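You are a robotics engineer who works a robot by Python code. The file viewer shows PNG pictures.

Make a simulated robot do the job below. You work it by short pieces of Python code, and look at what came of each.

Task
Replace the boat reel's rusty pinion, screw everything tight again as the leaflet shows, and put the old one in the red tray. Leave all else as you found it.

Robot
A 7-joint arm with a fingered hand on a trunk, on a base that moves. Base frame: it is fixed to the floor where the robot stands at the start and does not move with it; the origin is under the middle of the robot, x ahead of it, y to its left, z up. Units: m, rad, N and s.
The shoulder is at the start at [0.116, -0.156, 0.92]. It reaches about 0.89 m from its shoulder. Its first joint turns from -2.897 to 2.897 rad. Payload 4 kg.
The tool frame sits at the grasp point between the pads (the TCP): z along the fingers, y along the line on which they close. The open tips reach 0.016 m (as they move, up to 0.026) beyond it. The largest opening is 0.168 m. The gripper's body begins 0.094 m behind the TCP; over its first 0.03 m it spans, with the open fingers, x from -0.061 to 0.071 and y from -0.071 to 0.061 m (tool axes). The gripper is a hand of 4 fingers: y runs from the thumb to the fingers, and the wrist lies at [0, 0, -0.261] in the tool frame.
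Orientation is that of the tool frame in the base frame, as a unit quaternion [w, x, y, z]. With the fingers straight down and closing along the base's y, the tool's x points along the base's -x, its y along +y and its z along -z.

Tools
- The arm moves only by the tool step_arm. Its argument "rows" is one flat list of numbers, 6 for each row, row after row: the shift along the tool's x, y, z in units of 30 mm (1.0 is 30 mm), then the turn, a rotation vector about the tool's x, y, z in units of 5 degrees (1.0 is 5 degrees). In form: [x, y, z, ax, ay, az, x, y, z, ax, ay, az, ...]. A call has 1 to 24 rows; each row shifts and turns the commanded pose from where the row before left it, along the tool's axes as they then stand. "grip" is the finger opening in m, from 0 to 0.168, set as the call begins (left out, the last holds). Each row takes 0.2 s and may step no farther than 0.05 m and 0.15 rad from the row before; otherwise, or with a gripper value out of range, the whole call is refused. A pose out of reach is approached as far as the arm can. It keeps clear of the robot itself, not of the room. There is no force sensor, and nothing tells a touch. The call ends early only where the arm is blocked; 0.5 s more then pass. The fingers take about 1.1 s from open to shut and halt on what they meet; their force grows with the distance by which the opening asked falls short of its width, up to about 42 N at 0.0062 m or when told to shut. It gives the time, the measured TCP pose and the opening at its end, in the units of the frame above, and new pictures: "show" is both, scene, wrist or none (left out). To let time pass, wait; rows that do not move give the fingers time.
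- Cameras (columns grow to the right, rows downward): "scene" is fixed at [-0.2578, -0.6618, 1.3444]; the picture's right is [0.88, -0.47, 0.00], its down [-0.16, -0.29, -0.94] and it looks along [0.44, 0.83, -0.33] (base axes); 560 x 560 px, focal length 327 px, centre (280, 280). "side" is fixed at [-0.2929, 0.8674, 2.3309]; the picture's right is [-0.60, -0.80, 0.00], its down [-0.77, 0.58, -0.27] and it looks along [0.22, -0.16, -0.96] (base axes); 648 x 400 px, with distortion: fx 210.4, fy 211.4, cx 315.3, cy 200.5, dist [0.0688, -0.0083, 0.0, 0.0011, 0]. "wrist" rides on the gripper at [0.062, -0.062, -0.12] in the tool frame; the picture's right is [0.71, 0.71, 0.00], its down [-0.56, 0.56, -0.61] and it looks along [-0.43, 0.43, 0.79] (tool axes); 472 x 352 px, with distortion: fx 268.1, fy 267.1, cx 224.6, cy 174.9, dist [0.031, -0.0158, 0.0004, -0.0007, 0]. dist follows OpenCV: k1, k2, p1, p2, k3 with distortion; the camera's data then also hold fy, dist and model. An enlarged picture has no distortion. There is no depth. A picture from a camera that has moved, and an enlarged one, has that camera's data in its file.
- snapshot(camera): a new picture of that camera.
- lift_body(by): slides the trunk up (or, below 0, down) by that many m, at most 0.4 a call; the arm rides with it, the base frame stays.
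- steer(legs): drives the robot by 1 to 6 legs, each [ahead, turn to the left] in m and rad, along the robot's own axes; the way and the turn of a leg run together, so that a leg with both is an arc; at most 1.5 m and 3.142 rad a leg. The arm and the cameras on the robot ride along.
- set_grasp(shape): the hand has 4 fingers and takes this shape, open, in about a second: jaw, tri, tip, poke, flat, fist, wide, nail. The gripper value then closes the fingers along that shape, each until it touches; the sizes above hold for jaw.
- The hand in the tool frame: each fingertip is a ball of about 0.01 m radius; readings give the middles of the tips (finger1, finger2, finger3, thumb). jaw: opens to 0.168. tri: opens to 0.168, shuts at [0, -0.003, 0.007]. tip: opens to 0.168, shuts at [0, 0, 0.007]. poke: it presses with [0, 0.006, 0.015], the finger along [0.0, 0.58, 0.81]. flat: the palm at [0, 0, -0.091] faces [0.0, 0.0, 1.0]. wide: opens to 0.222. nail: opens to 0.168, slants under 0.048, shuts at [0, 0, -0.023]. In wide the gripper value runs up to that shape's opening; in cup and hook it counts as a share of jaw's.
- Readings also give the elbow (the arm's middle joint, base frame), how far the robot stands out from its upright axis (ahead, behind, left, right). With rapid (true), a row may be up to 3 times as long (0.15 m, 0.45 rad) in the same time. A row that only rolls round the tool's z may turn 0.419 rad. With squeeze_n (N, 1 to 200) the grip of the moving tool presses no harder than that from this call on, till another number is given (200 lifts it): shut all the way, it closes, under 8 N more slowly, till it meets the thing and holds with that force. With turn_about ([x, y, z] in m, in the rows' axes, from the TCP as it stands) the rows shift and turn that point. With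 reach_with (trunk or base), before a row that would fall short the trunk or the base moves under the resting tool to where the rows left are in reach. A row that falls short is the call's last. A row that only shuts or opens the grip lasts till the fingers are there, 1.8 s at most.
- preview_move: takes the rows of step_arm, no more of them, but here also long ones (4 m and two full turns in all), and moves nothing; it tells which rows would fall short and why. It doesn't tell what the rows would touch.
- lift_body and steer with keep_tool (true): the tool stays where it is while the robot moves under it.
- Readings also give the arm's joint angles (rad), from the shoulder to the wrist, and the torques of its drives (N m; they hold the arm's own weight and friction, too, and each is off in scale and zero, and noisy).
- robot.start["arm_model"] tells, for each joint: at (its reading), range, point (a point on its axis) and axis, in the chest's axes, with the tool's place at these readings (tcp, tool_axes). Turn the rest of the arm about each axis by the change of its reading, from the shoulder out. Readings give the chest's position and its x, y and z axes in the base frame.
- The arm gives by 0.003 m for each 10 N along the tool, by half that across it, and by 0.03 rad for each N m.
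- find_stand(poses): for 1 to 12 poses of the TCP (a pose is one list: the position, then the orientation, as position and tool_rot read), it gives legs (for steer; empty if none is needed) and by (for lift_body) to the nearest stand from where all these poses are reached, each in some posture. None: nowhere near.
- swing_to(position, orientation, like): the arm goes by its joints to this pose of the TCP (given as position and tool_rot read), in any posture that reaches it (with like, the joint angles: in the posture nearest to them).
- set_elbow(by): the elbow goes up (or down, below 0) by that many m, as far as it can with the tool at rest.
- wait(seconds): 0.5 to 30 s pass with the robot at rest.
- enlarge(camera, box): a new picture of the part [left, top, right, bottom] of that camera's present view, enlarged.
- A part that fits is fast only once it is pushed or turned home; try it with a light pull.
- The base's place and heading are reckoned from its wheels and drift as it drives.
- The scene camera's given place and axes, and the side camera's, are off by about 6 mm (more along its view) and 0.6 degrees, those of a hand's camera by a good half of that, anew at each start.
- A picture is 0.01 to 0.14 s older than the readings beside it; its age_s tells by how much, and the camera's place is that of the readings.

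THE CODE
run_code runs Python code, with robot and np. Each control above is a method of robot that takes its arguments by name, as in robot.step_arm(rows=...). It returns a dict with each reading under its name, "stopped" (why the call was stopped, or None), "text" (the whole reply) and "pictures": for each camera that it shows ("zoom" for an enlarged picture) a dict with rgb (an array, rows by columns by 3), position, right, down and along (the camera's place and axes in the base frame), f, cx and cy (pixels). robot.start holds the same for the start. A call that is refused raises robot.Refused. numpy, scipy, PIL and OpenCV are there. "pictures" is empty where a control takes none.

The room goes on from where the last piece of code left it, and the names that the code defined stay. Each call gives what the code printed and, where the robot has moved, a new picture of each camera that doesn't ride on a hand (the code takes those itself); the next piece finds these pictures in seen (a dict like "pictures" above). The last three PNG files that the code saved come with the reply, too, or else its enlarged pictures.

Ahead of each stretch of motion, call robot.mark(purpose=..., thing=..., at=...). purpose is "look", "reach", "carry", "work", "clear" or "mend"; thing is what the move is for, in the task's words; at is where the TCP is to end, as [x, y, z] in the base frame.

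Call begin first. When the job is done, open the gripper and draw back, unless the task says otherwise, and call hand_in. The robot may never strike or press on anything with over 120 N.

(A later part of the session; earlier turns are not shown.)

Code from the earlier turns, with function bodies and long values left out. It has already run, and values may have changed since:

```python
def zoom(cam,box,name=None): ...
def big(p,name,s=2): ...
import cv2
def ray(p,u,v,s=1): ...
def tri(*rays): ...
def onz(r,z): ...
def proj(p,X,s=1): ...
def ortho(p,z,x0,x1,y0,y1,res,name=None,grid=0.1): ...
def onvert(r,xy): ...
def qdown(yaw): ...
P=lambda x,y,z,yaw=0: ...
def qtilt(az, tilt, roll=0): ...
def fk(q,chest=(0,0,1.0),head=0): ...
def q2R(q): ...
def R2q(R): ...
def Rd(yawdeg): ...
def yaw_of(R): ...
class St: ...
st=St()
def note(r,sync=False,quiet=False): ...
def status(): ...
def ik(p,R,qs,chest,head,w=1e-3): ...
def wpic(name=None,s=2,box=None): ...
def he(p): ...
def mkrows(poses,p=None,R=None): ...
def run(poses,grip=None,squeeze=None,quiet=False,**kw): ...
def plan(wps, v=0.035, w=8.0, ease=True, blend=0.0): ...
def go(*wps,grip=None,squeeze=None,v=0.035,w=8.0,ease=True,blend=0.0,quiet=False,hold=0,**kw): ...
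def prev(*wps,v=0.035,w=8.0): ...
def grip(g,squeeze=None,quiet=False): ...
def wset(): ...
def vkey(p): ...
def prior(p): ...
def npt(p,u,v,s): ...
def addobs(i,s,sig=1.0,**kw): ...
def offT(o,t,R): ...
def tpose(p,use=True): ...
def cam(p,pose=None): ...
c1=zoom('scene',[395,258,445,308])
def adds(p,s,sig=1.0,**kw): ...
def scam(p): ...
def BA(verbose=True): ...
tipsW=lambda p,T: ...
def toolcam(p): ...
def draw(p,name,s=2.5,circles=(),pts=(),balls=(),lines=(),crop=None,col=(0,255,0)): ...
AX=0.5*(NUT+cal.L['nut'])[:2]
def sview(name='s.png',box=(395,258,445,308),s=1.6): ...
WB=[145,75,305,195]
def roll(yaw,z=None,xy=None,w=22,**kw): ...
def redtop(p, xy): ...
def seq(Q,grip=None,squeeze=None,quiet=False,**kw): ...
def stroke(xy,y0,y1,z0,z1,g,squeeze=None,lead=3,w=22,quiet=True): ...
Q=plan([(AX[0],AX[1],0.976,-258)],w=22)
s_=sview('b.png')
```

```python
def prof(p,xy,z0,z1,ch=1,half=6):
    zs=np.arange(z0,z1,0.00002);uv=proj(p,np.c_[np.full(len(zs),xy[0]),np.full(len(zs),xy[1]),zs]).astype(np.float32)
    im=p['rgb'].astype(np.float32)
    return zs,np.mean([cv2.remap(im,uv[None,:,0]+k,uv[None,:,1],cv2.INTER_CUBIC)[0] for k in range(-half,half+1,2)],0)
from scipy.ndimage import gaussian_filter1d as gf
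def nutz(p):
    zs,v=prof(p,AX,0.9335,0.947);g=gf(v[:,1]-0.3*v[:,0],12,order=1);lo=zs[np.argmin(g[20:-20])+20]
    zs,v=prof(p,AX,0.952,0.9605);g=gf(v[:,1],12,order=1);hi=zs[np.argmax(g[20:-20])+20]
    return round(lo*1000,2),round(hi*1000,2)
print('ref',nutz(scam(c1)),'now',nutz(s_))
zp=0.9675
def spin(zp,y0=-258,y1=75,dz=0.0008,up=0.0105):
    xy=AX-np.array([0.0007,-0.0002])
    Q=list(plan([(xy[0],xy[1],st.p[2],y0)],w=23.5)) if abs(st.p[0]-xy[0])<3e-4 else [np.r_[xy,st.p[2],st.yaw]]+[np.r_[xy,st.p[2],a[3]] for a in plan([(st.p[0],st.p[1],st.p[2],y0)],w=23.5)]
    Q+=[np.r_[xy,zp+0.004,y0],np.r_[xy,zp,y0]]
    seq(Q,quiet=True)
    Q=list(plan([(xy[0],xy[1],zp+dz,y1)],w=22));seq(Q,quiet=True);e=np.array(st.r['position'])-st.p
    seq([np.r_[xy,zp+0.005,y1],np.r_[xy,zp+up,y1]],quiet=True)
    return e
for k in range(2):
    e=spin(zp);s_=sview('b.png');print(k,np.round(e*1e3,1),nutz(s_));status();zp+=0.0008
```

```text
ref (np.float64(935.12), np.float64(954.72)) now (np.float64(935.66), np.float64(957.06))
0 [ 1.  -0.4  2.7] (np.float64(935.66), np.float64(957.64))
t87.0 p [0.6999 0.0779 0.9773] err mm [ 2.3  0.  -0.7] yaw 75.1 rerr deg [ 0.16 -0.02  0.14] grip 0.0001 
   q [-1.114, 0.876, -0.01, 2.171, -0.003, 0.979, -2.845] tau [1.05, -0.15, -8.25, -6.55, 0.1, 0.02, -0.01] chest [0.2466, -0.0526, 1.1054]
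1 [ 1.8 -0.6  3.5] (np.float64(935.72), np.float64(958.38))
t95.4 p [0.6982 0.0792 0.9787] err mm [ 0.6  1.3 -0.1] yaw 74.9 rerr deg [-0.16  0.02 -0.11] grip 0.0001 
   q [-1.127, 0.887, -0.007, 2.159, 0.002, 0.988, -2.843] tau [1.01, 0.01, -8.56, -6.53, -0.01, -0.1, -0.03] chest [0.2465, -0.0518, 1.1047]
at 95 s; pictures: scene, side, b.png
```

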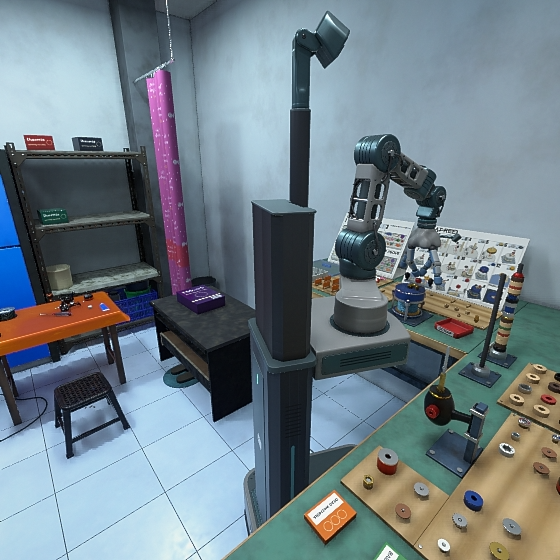

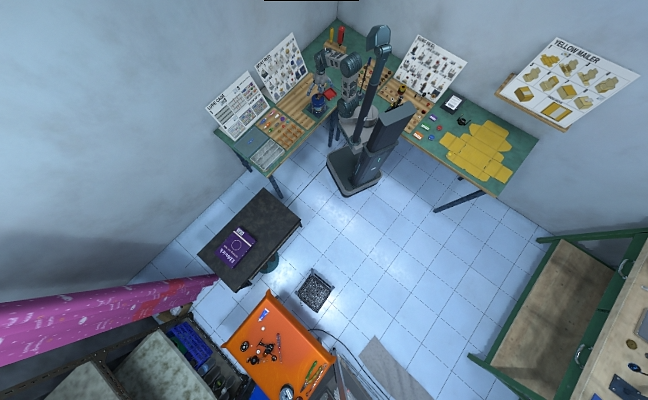

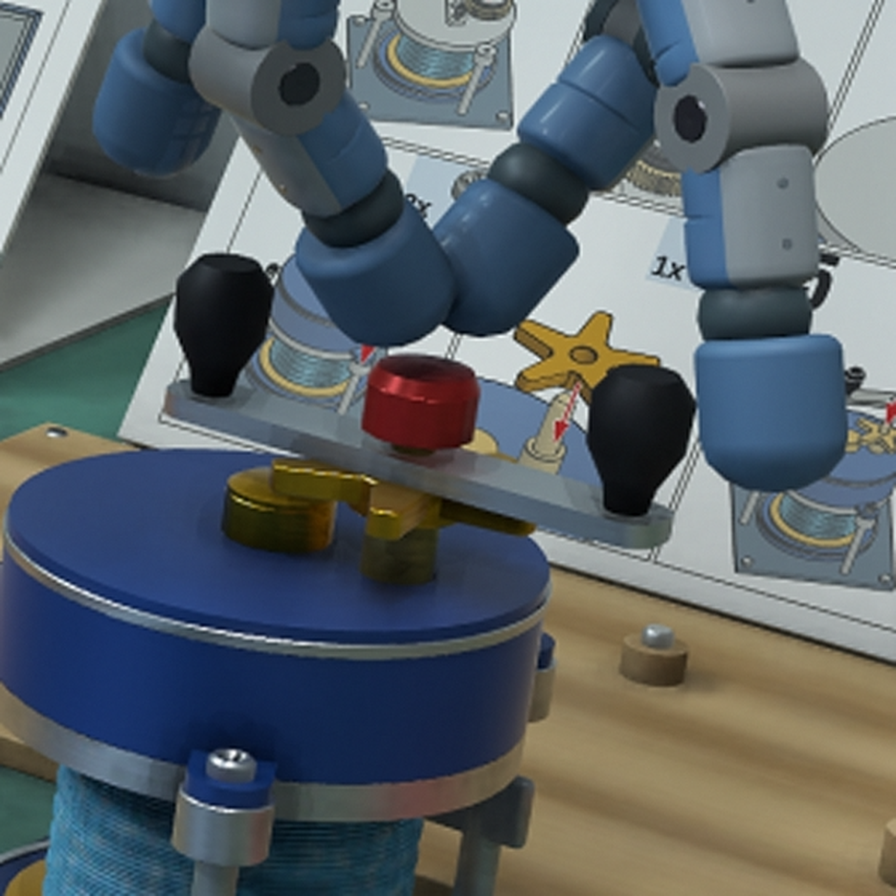

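```python
def nuttop(p,guess):
    zs,v=prof(p,AX,guess-0.0012,guess+0.0018);g=gf(v[:,1],10,order=1);return zs[np.argmax(g[10:-10])+10]
last=0.95838
for k in range(4):
    e=spin(zp);s_=sview('b.png');h=nuttop(s_,last);print(k,np.round(e*1e3,1),round(h*1e3,2));zp+=h-last
    if h-last<0.0004: last=h;break
    last=h
status();w=wpic('a.png',2,box=WB)
```

```text
0 [ 0.9 -0.7  1.9] 958.82
1 [ 1.7 -1.4  1.8] 958.44
t112.2 p [0.6982 0.0768 0.976 ] err mm [ 0.6 -1.1 -4. ] yaw 75.0 rerr deg [0.2  0.3  0.05] grip 0.0001 
   q [-1.173, 0.956, 0.021, 2.136, -0.005, 0.99, -2.862] tau [0.9, -0.09, -8.33, -6.32, -0.01, -0.07, 0.0] chest [0.2459, -0.0527, 1.1049]
at 112 s; pictures: scene, side, b.png, a.png
```

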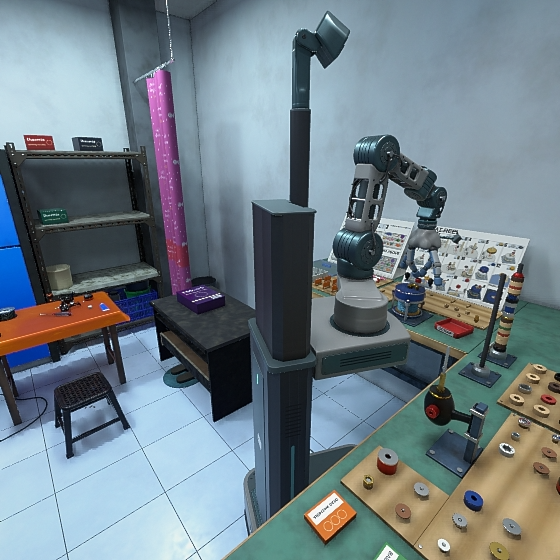

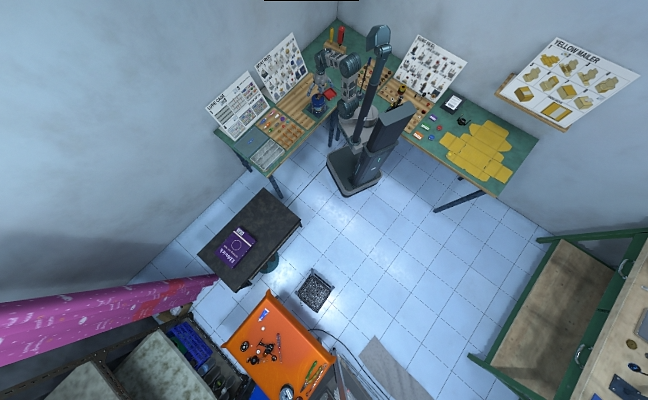

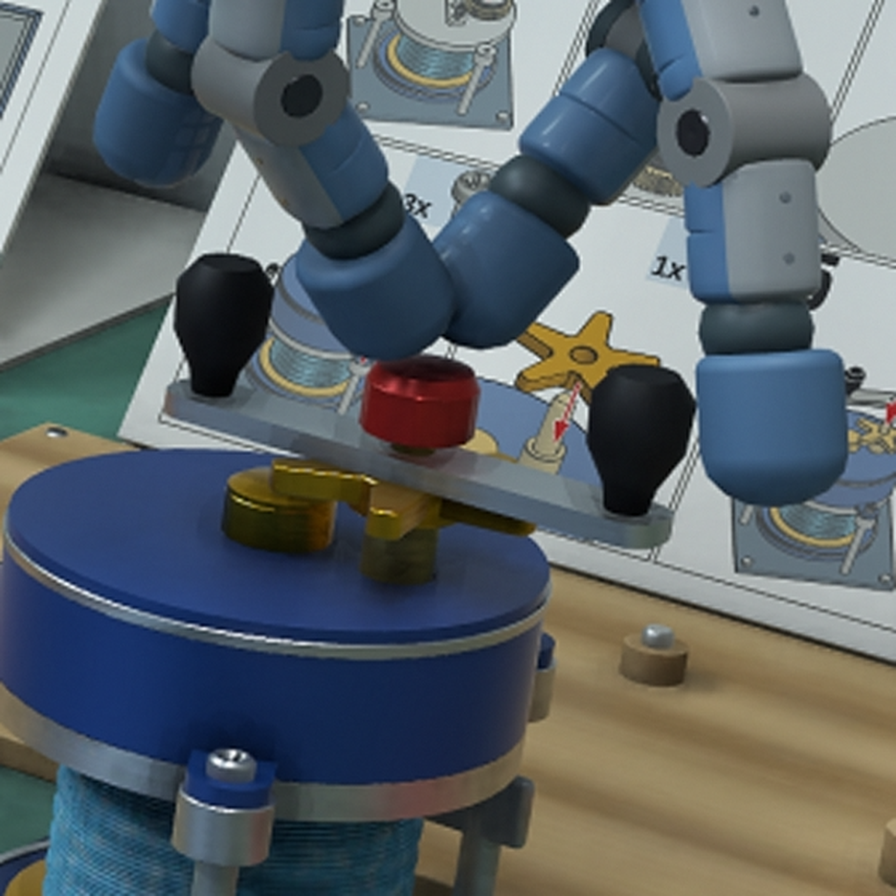

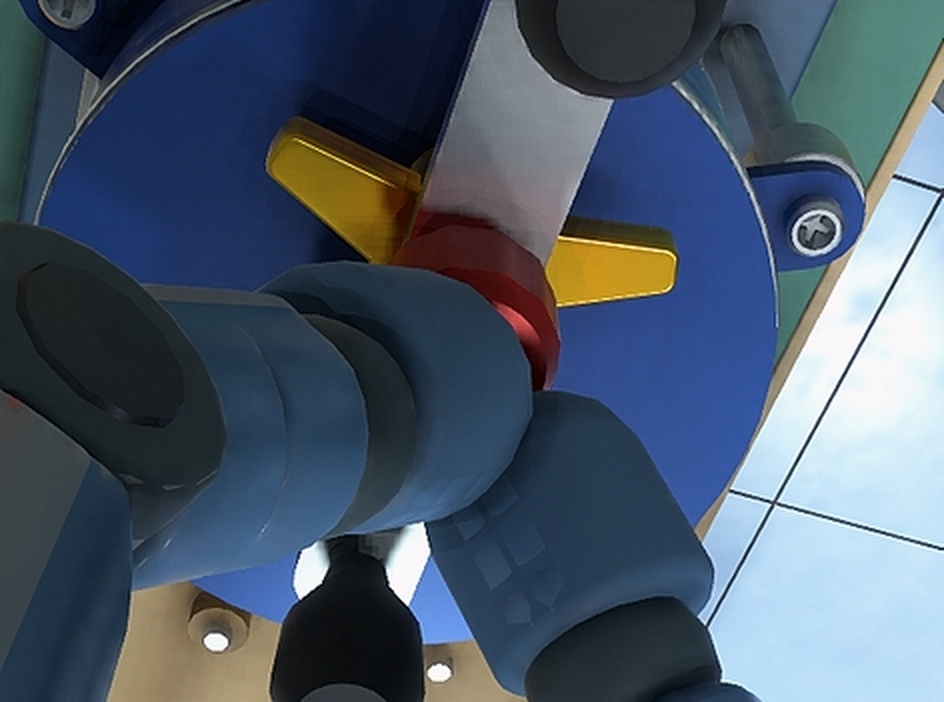

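```python
for r_,p_,R_ in st.log[-28:]: print(r_['clock'],np.round((np.array(r_['position'])-p_)*1e3,1),round(p_[2],4),round(yaw_of(R_)),r_['chest position'][2],r_['joint torques'][2:4],r_['stopped'])
r=robot.snapshot(camera='wrist');print(r.keys());print(r['text'])
print(robot.preview_move(rows=[0,0,0,0,0,0])['text'])
print(st.r['text'])
```

```text
46.5 [ 2.3 -0.3 -1. ] 0.952 -43 1.1047 [-12.46, -8.03] None
48.4 [ 0.2 -1.3  0.8] 0.952 -43 1.1047 [-9.4, -5.93] None
49.8 [0.7 0.  1.2] 0.9519 -112 1.1045 [-10.43, -5.73] None
52.0 [-0.1  0.6 -0.9] 0.9519 -112 1.1044 [-13.08, -8.68] None
53.4 [-0.3  0.6 -0.7] 0.9522 -43 1.1043 [-13.04, -9.31] None
56.5 [ 1.6 -1.5  1. ] 0.953 -121 1.1041 [-10.48, -6.03] None
59.1 [ 1.8 -0.8  0.1] 0.9545 -33 1.1041 [-11.18, -6.44] None
61.1 [-0.   0.3  1.3] 0.9533 -121 1.1041 [-9.66, -6.26] None
63.8 [-0.1 -0.2  0.2] 0.9548 -33 1.104 [-9.87, -6.49] None
65.6 [ 1.8 -0.7  1.6] 0.9536 -121 1.104 [-9.95, -6.16] None
68.2 [ 1.3 -0.9  2.9] 0.9551 -33 1.106 [-9.34, -6.29] None
70.0 [ 2.2 -0.6  1.7] 0.976 -45 1.1059 [-9.64, -6.7] None
72.7 [-0.   0.4  2.6] 0.976 102 1.1034 [-11.13, -6.42] None
73.7 [ 1.  -0.3  6.6] 0.9635 102 1.1043 [-6.77, -4.01] None
77.7 [1.5 0.9 3.3] 0.967 75 1.1039 [-5.87, -4.16] None
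78.4 [ 1.3 -0.9  0.2] 0.978 75 1.1044 [-8.21, -6.64] None
82.5 [0.9 0.1 2.4] 0.9675 102 1.105 [-7.47, -3.95] None
86.4 [ 1.  -0.4  2.7] 0.9683 75 1.1055 [-5.89, -3.69] None
87.0 [ 2.3  0.  -0.7] 0.978 75 1.1054 [-8.25, -6.55] None
90.9 [ 0.5 -0.2  2.2] 0.9683 102 1.1049 [-6.97, -3.13] None
94.6 [ 1.8 -0.6  3.5] 0.9691 75 1.1041 [-6.11, -3.88] None
95.4 [ 0.6  1.3 -0.1] 0.9788 75 1.1047 [-8.56, -6.53] None
99.2 [0.6 1.  3.3] 0.9691 102 1.1053 [-6.53, -2.89] None
103.0 [ 0.9 -0.7  1.9] 0.9699 75 1.1033 [-4.93, -2.49] None
103.8 [-1.2 -1.  -2.4] 0.9796 75 1.1039 [-8.75, -6.29] None
107.7 [ 1.6 -1.5  2.6] 0.9695 102 1.1045 [-5.7, -2.71] None
111.5 [ 1.7 -1.4  1.8] 0.9703 75 1.1038 [-4.1, -1.77] None
112.2 [ 0.6 -1.1 -4. ] 0.98 75 1.1049 [-8.33, -6.32] None
dict_keys(['stopped', 'text', 'taken', 'pictures'])
taken
every row is in reach
fingertips at the last pose, as now bent (base frame): [[0.673, -0.016, 0.971], [0.692, 0.08, 0.97], [0.723, 0.172, 0.971], [0.703, 0.077, 0.971]]
clock: 112.2
position: [0.6982, 0.0768, 0.976]
tool_rot: [-0.001, -0.609, 0.793, 0.003]
grip_width: 0.0001
shape: tip
fingertips: [[0.0966, 0.0007, 0.0052], [-0.0009, 0.0068, 0.006], [-0.097, -0.0001, 0.005], [-0.0006, -0.0051, 0.0048]]
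joint angles: [-1.173, 0.956, 0.021, 2.136, -0.005, 0.99, -2.862]
joint torques: [0.9, -0.09, -8.33, -6.32, -0.01, -0.07, 0.0]
elbow: [0.4422, 0.0737, 1.3636]
joints allow a turn about the tool's z of: [5.934, -0.175]
trunk travel left (down, up): [-0.589, 0.001]
robot x, y, heading: [0.2494, -0.0541, -0.21]
stands out: [0.497, 0.26, 0.328, 0.267]
chest position: [0.2459, -0.0527, 1.1049]
chest axes: [[0.9793, -0.2023, 0.0001], [0.2023, 0.9793, 0.0], [-0.0001, 0.0001, 1.0]]
at 112 s; pictures: scene, side
```

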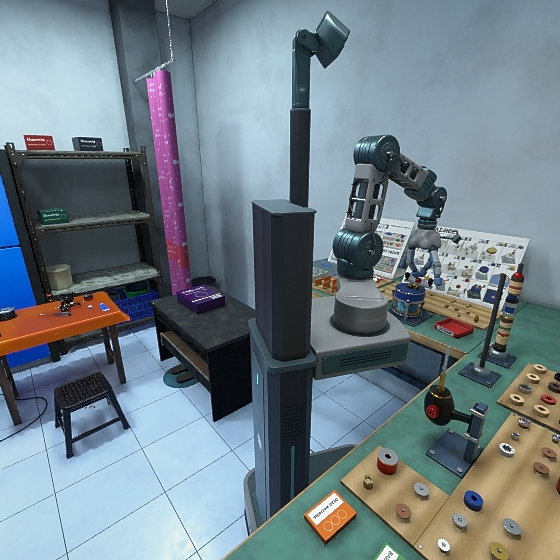

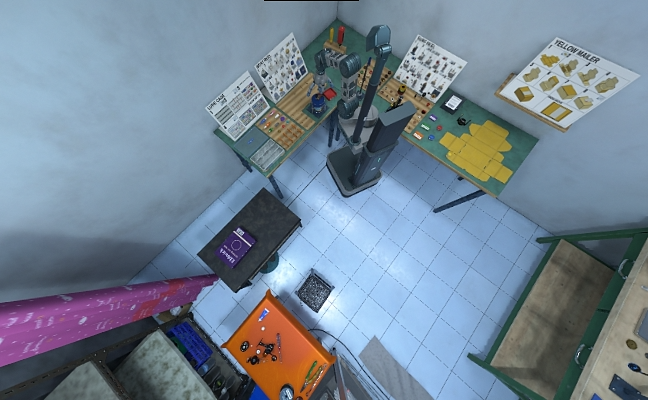

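```python
import re,ast
def aim(n=8):
    T=np.array(st.r['fingertips']);out=[]
    for k in range(n):
        dlt=np.full(3,(k+0.5)/n-0.5)*0.001
        t=robot.preview_move(rows=[float(x) for x in np.r_[st.R.T@dlt/0.03,0,0,0]])['text']
        F=np.array(ast.literal_eval(re.search(r'base frame\): (\[\[.*?\]\])',t).group(1)));out.append(F-dlt)
    F=np.mean(out,0);Tc=T-T.mean(0);Fc=F-F.mean(0)
    return (F-T@st.R.T).mean(0),F-T@st.R.T
a,b=aim();print(a,st.p,st.r['position']);print(b)
```

```text
[0.6983 0.0773 0.9761] [0.6976 0.0779 0.98  ] [0.6982, 0.0768, 0.976]
[[0.6992 0.0771 0.9763]
 [0.698  0.0769 0.9761]
 [0.698  0.0778 0.976 ]
 [0.6982 0.0772 0.9758]]
at 112 s; pictures: scene, side
```

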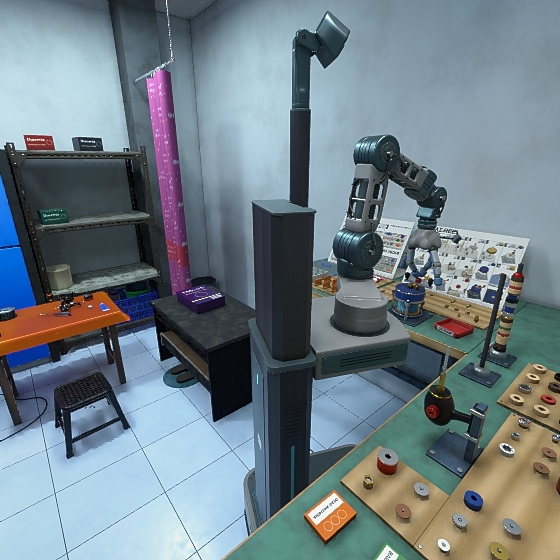

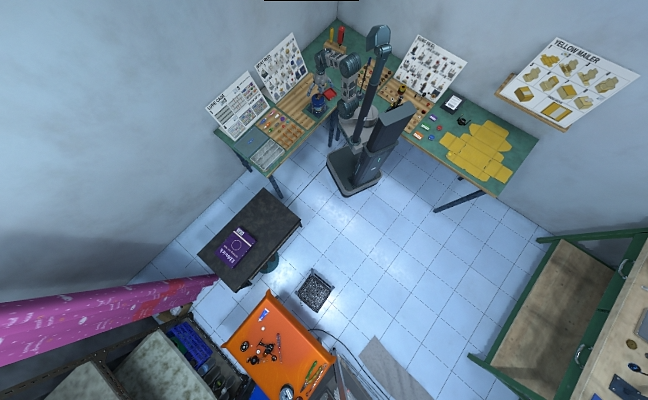

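```python
st.p=a.copy()
robot.mark(purpose='reach',thing="the loosened red handle nut",at=[AX[0],AX[1],0.955])
go((AX[0],AX[1],0.996,57),v=0.012)
note(robot.set_grasp(shape='jaw'),quiet=True)
seq([[AX[0],AX[1],0.996-0.0002*i,57] for i in range(1,5)]+[[AX[0],AX[1],z,57] for z in (0.99,0.98,0.972)],grip=0.03)
print(st.r['fingertips'],aim()[0])
w=wpic(box=WB);draw(cam(w),'a.png',circles=[(np.r_[AX,0.952],0.01)]);sview('b.png');
```

```text
t113.2 p [0.6997 0.0779 0.9975] err mm [1.4 0.2 1.5] yaw 57.4 rerr deg [0.2  0.11 0.39] grip 0.0001 
   q [-1.189, 0.976, -0.005, 2.089, -0.007, 1.059, -2.553] tau [1.05, 0.07, -8.89, -6.97, 0.11, 0.03, -0.03] chest [0.246, -0.0525, 1.1051]
t118.1 p [0.698  0.0797 0.9717] err mm [-0.3  2.  -0.3] yaw 57.4 rerr deg [0.3  0.16 0.39] grip 0.0312 
   q [-1.187, 0.97, 0.033, 2.142, -0.005, 0.97, -2.555] tau [0.24, 0.37, -9.32, -6.04, 0.04, -0.04, 0.0] chest [0.2459, -0.0526, 1.1051]
[[0.0247, -0.0002, 0.0074], [-0.0001, 0.0241, 0.0061], [-0.0237, 0.0, 0.0052], [-0.0001, -0.0248, 0.0055]] [0.6984 0.0782 0.9717]
at 118 s; pictures: scene, side, a.png, b.png
```

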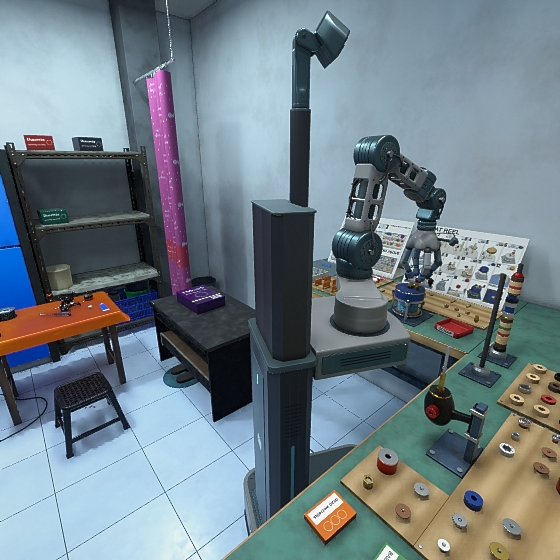

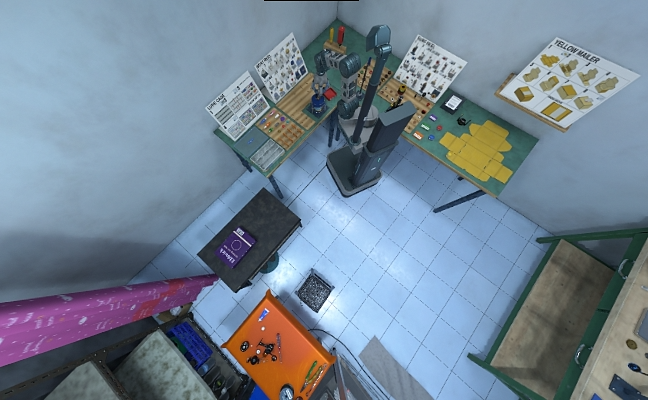

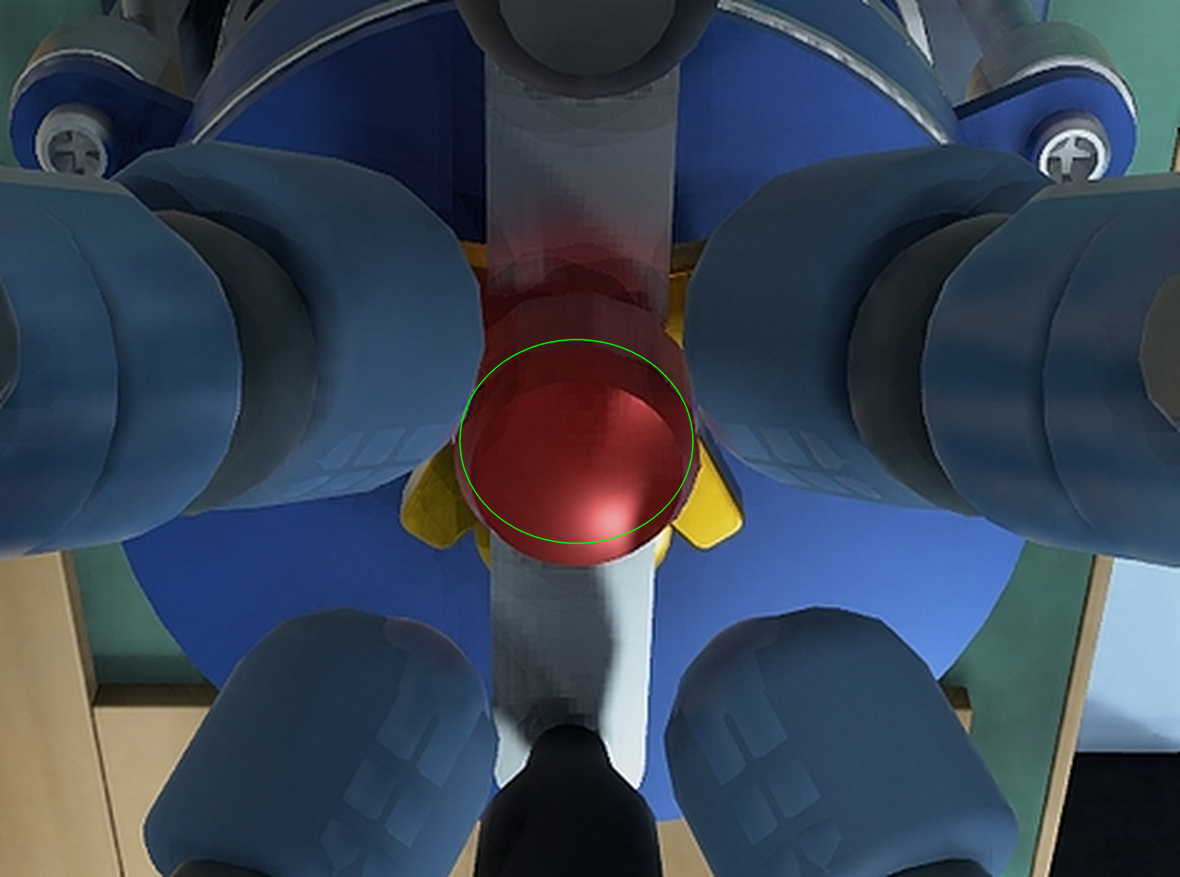

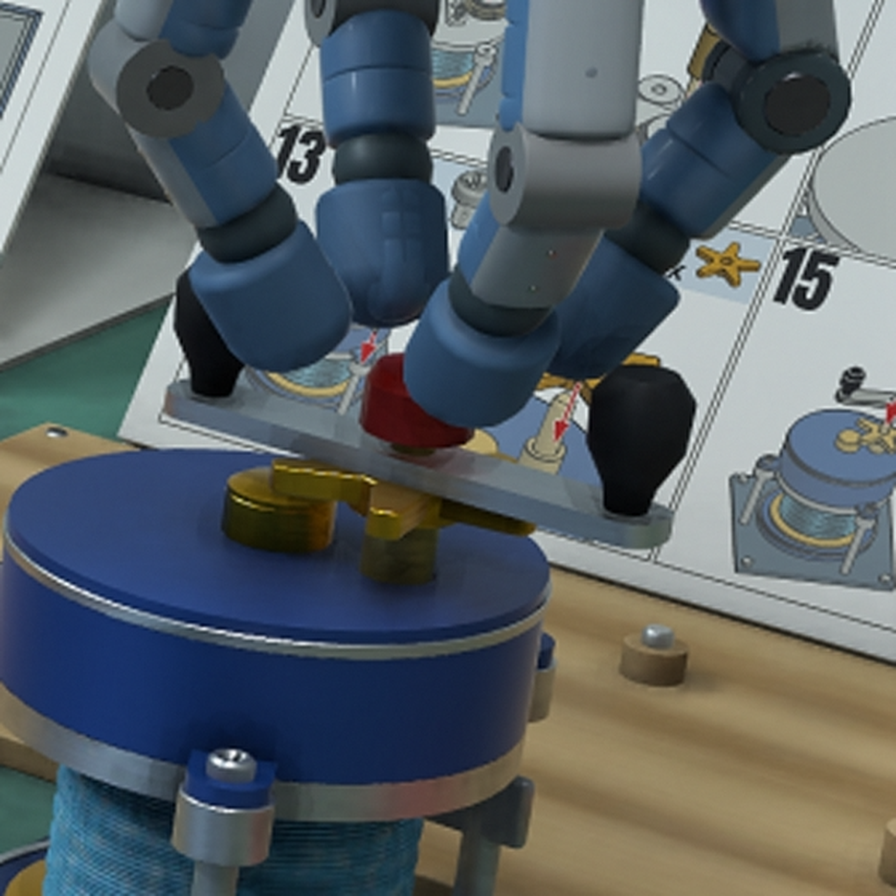

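```python
go((AX[0],AX[1],0.9552,57),v=0.008,quiet=True)
def close(g,sq,n=4,quiet=False):
    c=np.r_[st.p,st.yaw];r=seq([c+[0,0,2e-5*(-1)**i,0] for i in range(n-1)]+[c],g,sq,quiet)
    if not quiet: print('   tips',st.r['fingertips'])
    return r
close(0.008,10)
w=wpic('a.png',2,box=WB);nutgrip=w
robot.mark(purpose='carry',thing="red handle nut, to the parts board",at=[0.865,0.115,0.8275])
go((AX[0],AX[1],0.961,60),v=0.003);print(st.r['fingertips'])
w=wpic('b.png',2,box=WB);sview('c.png');
```

```text
t120.6 p [0.6985 0.077  0.954 ] err mm [ 0.2 -0.7 -1.2] yaw 57.4 rerr deg [0.3  0.16 0.39] grip 0.0191 
   q [-1.183, 0.969, 0.065, 2.173, -0.005, 0.906, -2.557] tau [0.43, 0.04, -9.35, -6.54, -0.18, -0.34, 0.04] chest [0.246, -0.0526, 1.1051]
   tips [[0.016, -0.0001, 0.006], [-0.0005, 0.0167, 0.005], [-0.0177, -0.0003, 0.0056], [0.0005, -0.0186, 0.0067]]
t121.7 p [0.6984 0.0792 0.9593] err mm [ 0.1  1.5 -1.7] yaw 60.0 rerr deg [0.24 0.27 0.  ] grip 0.0179 
   q [-1.178, 0.958, 0.052, 2.164, -0.003, 0.927, -2.597] tau [0.74, 0.19, -8.89, -6.32, -0.08, -0.05, 0.05] chest [0.2461, -0.0525, 1.1051]
[[0.016, -0.0001, 0.006], [-0.0005, 0.0167, 0.005], [-0.0184, -0.0002, 0.0062], [0.0005, -0.0186, 0.0067]]
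at 122 s; pictures: scene, side, a.png, b.png, c.png
```

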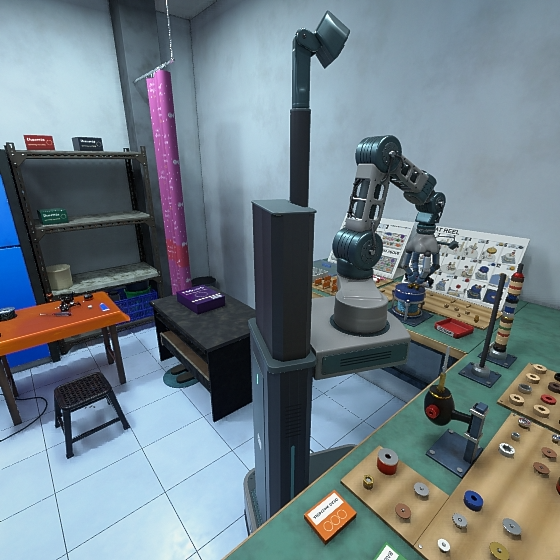

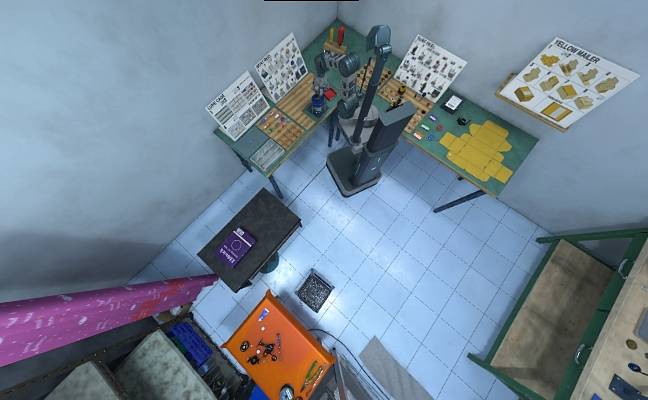

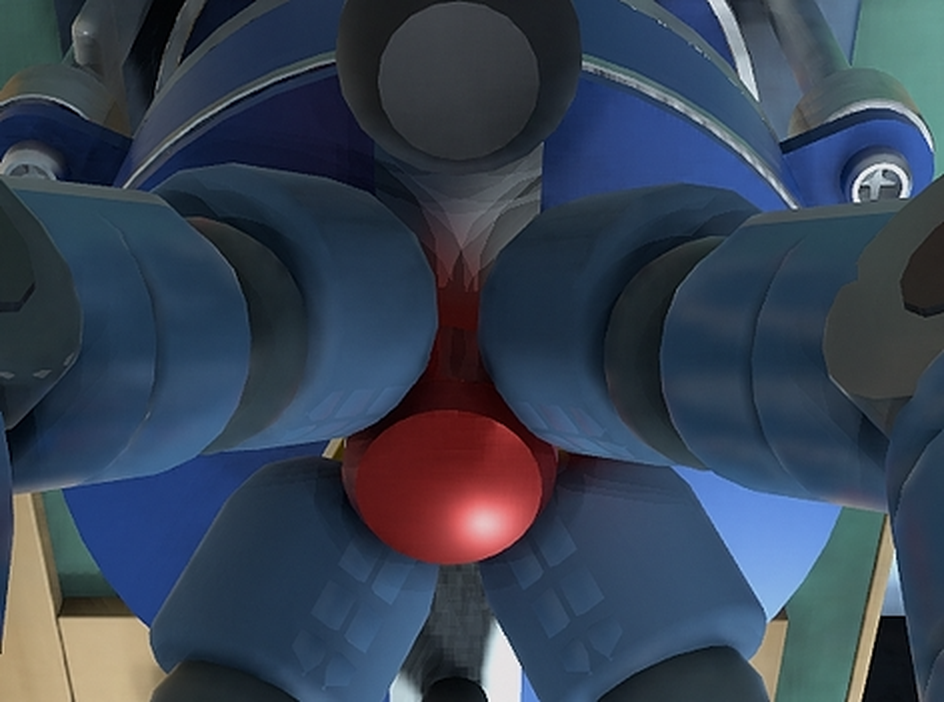

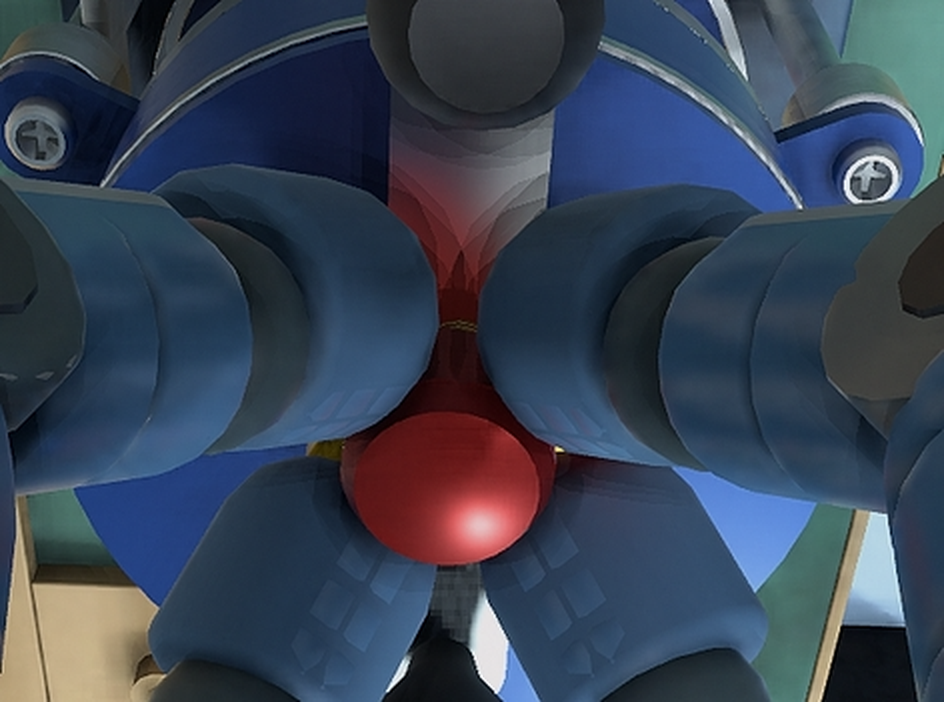

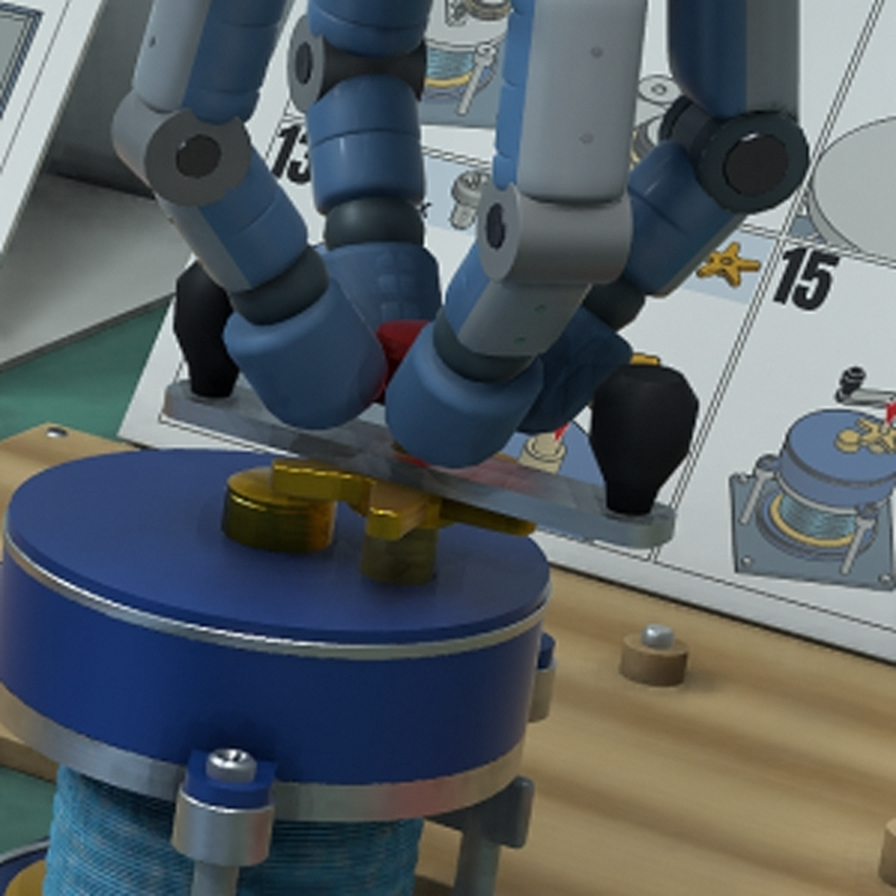

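```python
NUTP=np.array([0.866,0.116])
go((AX[0],AX[1],0.995,52),(0.78,0.097,0.995,10),(NUTP[0]-0.005,NUTP[1],0.94,-25),(NUTP[0],NUTP[1],0.885,-33),v=0.032,blend=0.5)
a=wpic('a.png',2.5);b=wpic('b.png',2.5,[130,0,330,150]);print(a['id'],b['id']);sview('c.png',(410,270,480,340));
```

```text
t125.1 p [0.868  0.1162 0.8831] err mm [ 2.   0.2 -1.9] yaw -33.0 rerr deg [-0.11  0.03  0.01] grip 0.0194 
   q [-1.089, 0.77, 0.737, 1.426, 0.005, 0.983, -0.883] tau [0.09, 0.46, -17.17, -6.4, 0.12, -0.1, -0.01] chest [0.2461, -0.0525, 1.1054]
33 34
at 125 s; pictures: scene, side, a.png, b.png, c.png
```

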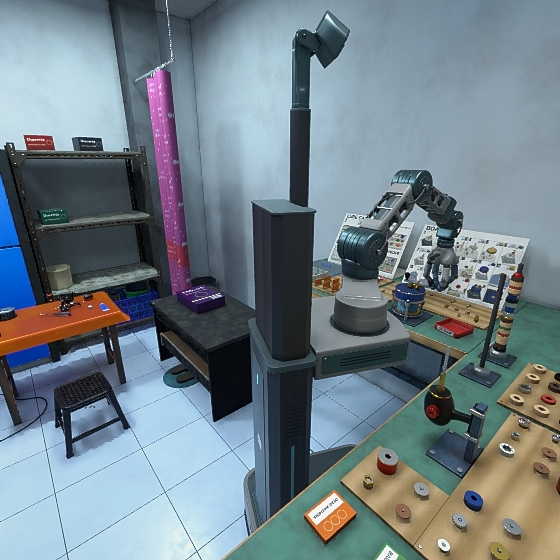

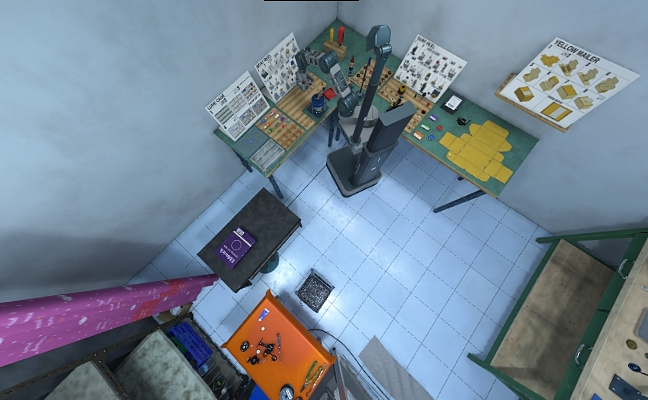

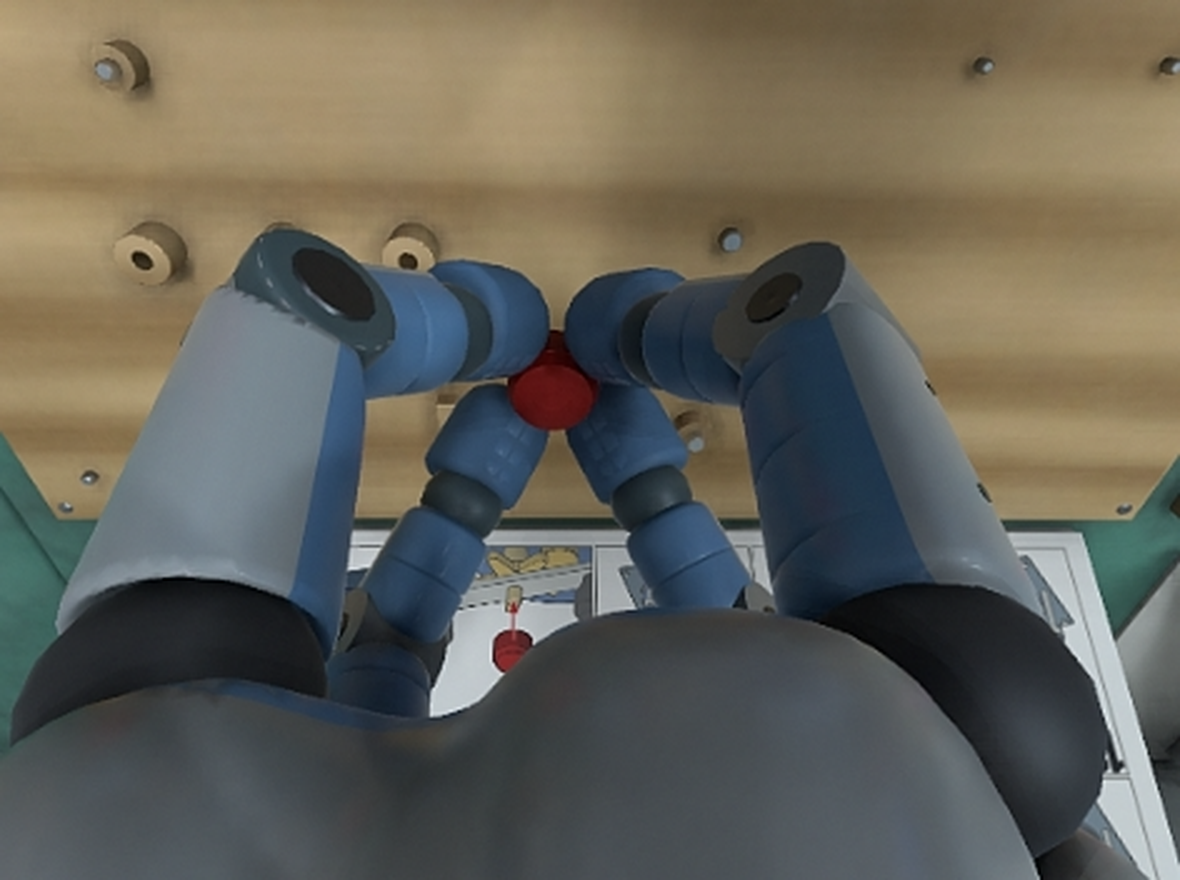

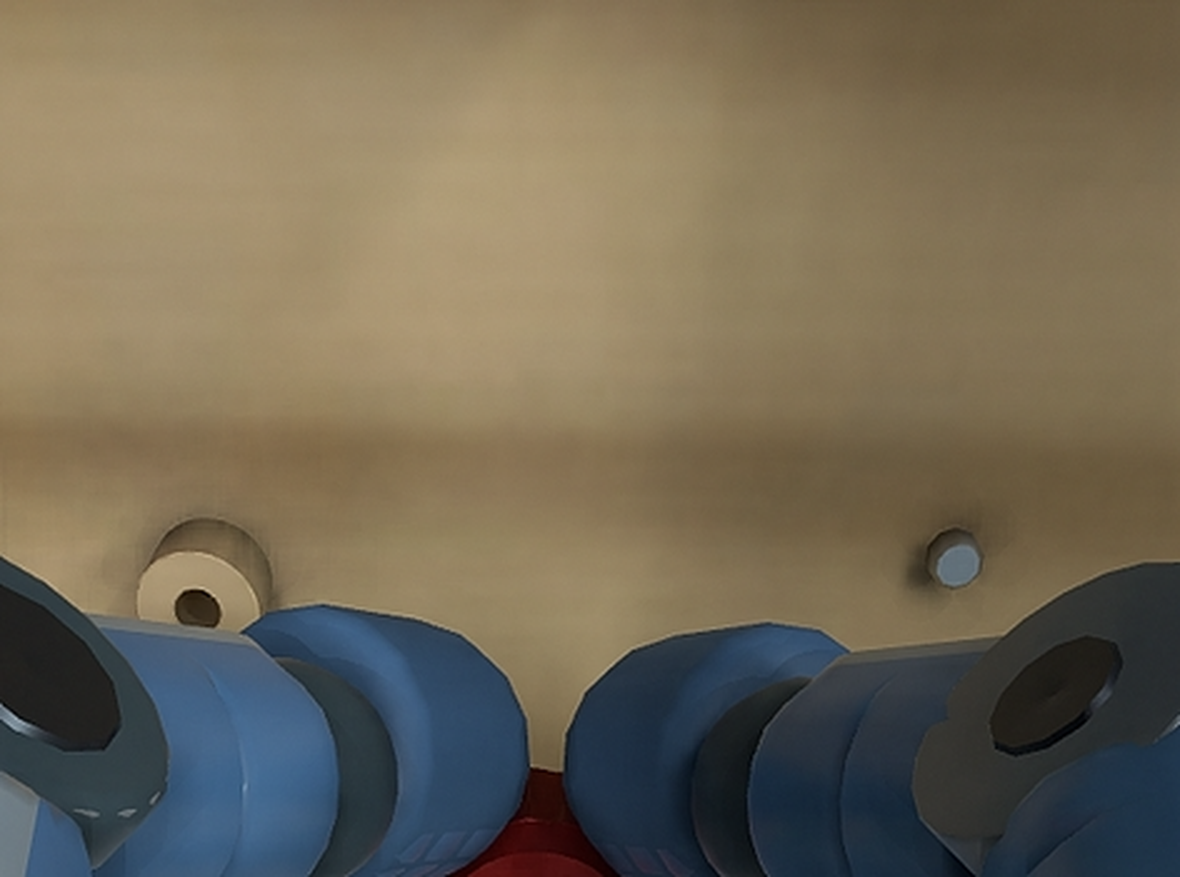

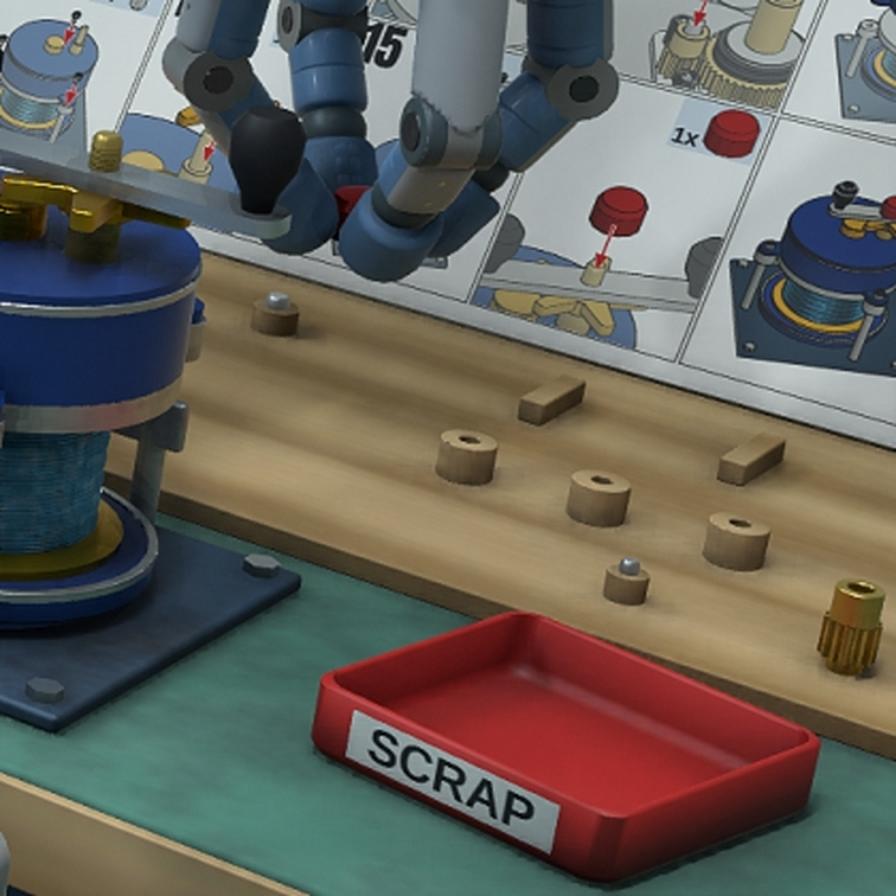

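```python
addobs(33,2.5,pegB=(104,71),h3=(142,260),sp1=(985,66),sp2=(1171,67),pegS=(696,444),pinNut=(89,478),bs2=(66,508),bs4=(1123,509))
addobs(34,2.5,h1=(198,608),pinCap=(957,566))
BA()
go((NUTP[0],NUTP[1],0.84,-33),v=0.02,quiet=True);go((NUTP[0],NUTP[1],0.8275,-33),v=0.005)
sview('b.png',(420,285,470,335))
robot.mark(purpose='clear',thing="red handle nut",at=[NUTP[0],NUTP[1],0.88])
close(0.032,None,n=3);w=wpic('a.png',2,box=WB)
```

```text
rms 0.49 he t [ 0.0604 -0.0613 -0.128 ] sd [0.47 0.48 1.01] rot deg [-0.17  0.27 -0.07] scene [ 0.0081  0.0027  0.0028 -0.0062 -0.0036  0.0022] off {1: array([0., 0., 0.])}
  boltFR [0.646  0.0309 0.8107] [0.44 0.49 1.12]
  scrA [0.6438 0.0661 0.887 ] [0.36 0.4  1.01]
  scrB [0.6801 0.164  0.8863] [0.41 0.41 1.06]
  knob1 [0.689  0.1209 0.9659] [0.28 0.29 0.95]
  knob2 [0.7074 0.0344 0.9656] [0.31 0.31 0.93]
  nut [0.6981 0.0779 0.9515] [0.33 0.33 1.  ]
  pinN [ 0.8512 -0.0645  0.8337] [0.84 0.69 1.24]
  pegB [ 0.8394 -0.0068  0.8204] [0.59 0.57 1.22]
  h3 [ 0.8904 -0.006   0.8208] [0.74 0.66 1.33]
  h2 [0.8822 0.0325 0.8206] [0.78 0.61 1.39]
  h1 [0.874  0.0706 0.8205] [0.66 0.51 1.42]
  pinCap [0.8511 0.1662 0.8115] [0.76 0.68 1.92]
  pegS [0.9234 0.1784 0.8196] [1.39 0.88 2.  ]
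  pinNut [ 0.9986 -0.0476  0.809 ] [2.33 1.38 2.43]
  bs1 [ 0.8353 -0.0993  0.8095] [0.87 0.74 1.25]
  bs2 [ 1.019  -0.0609  0.8079] [2.47 1.46 2.44]
  sp1 [0.7922 0.2135 0.8116] [0.54 1.25 2.38]
  sp2 [0.782  0.2615 0.8114] [0.62 1.34 2.05]
  scrC [0.7529 0.0892 0.8875] [0.3  0.33 1.38]
  boltBR [0.7649 0.0558 0.8107] [0.48 0.48 1.19]
t127.9 p [0.8653 0.1173 0.8255] err mm [-0.7  1.3 -2. ] yaw -33.0 rerr deg [-0.22  0.07  0.01] grip 0.0187 
   q [-1.114, 0.798, 0.857, 1.435, 0.003, 0.852, -0.887] tau [0.8, -0.3, -16.69, -6.01, 0.05, 0.03, 0.08] chest [0.2461, -0.0526, 1.1053]
t129.4 p [0.8654 0.1175 0.8254] err mm [-0.6  1.5 -2.1] yaw -33.0 rerr deg [-0.22  0.07  0.01] grip 0.0329 
   q [-1.114, 0.798, 0.859, 1.433, 0.003, 0.852, -0.887] tau [0.39, 0.05, -16.94, -6.06, 0.03, 0.05, 0.03] chest [0.2461, -0.0526, 1.1053]
   tips [[0.0246, -0.0008, 0.0057], [-0.0001, 0.0253, 0.0061], [-0.0254, 0.0, 0.0066], [-0.0004, -0.0246, 0.0066]]
at 129 s; pictures: scene, side, b.png, a.png
```

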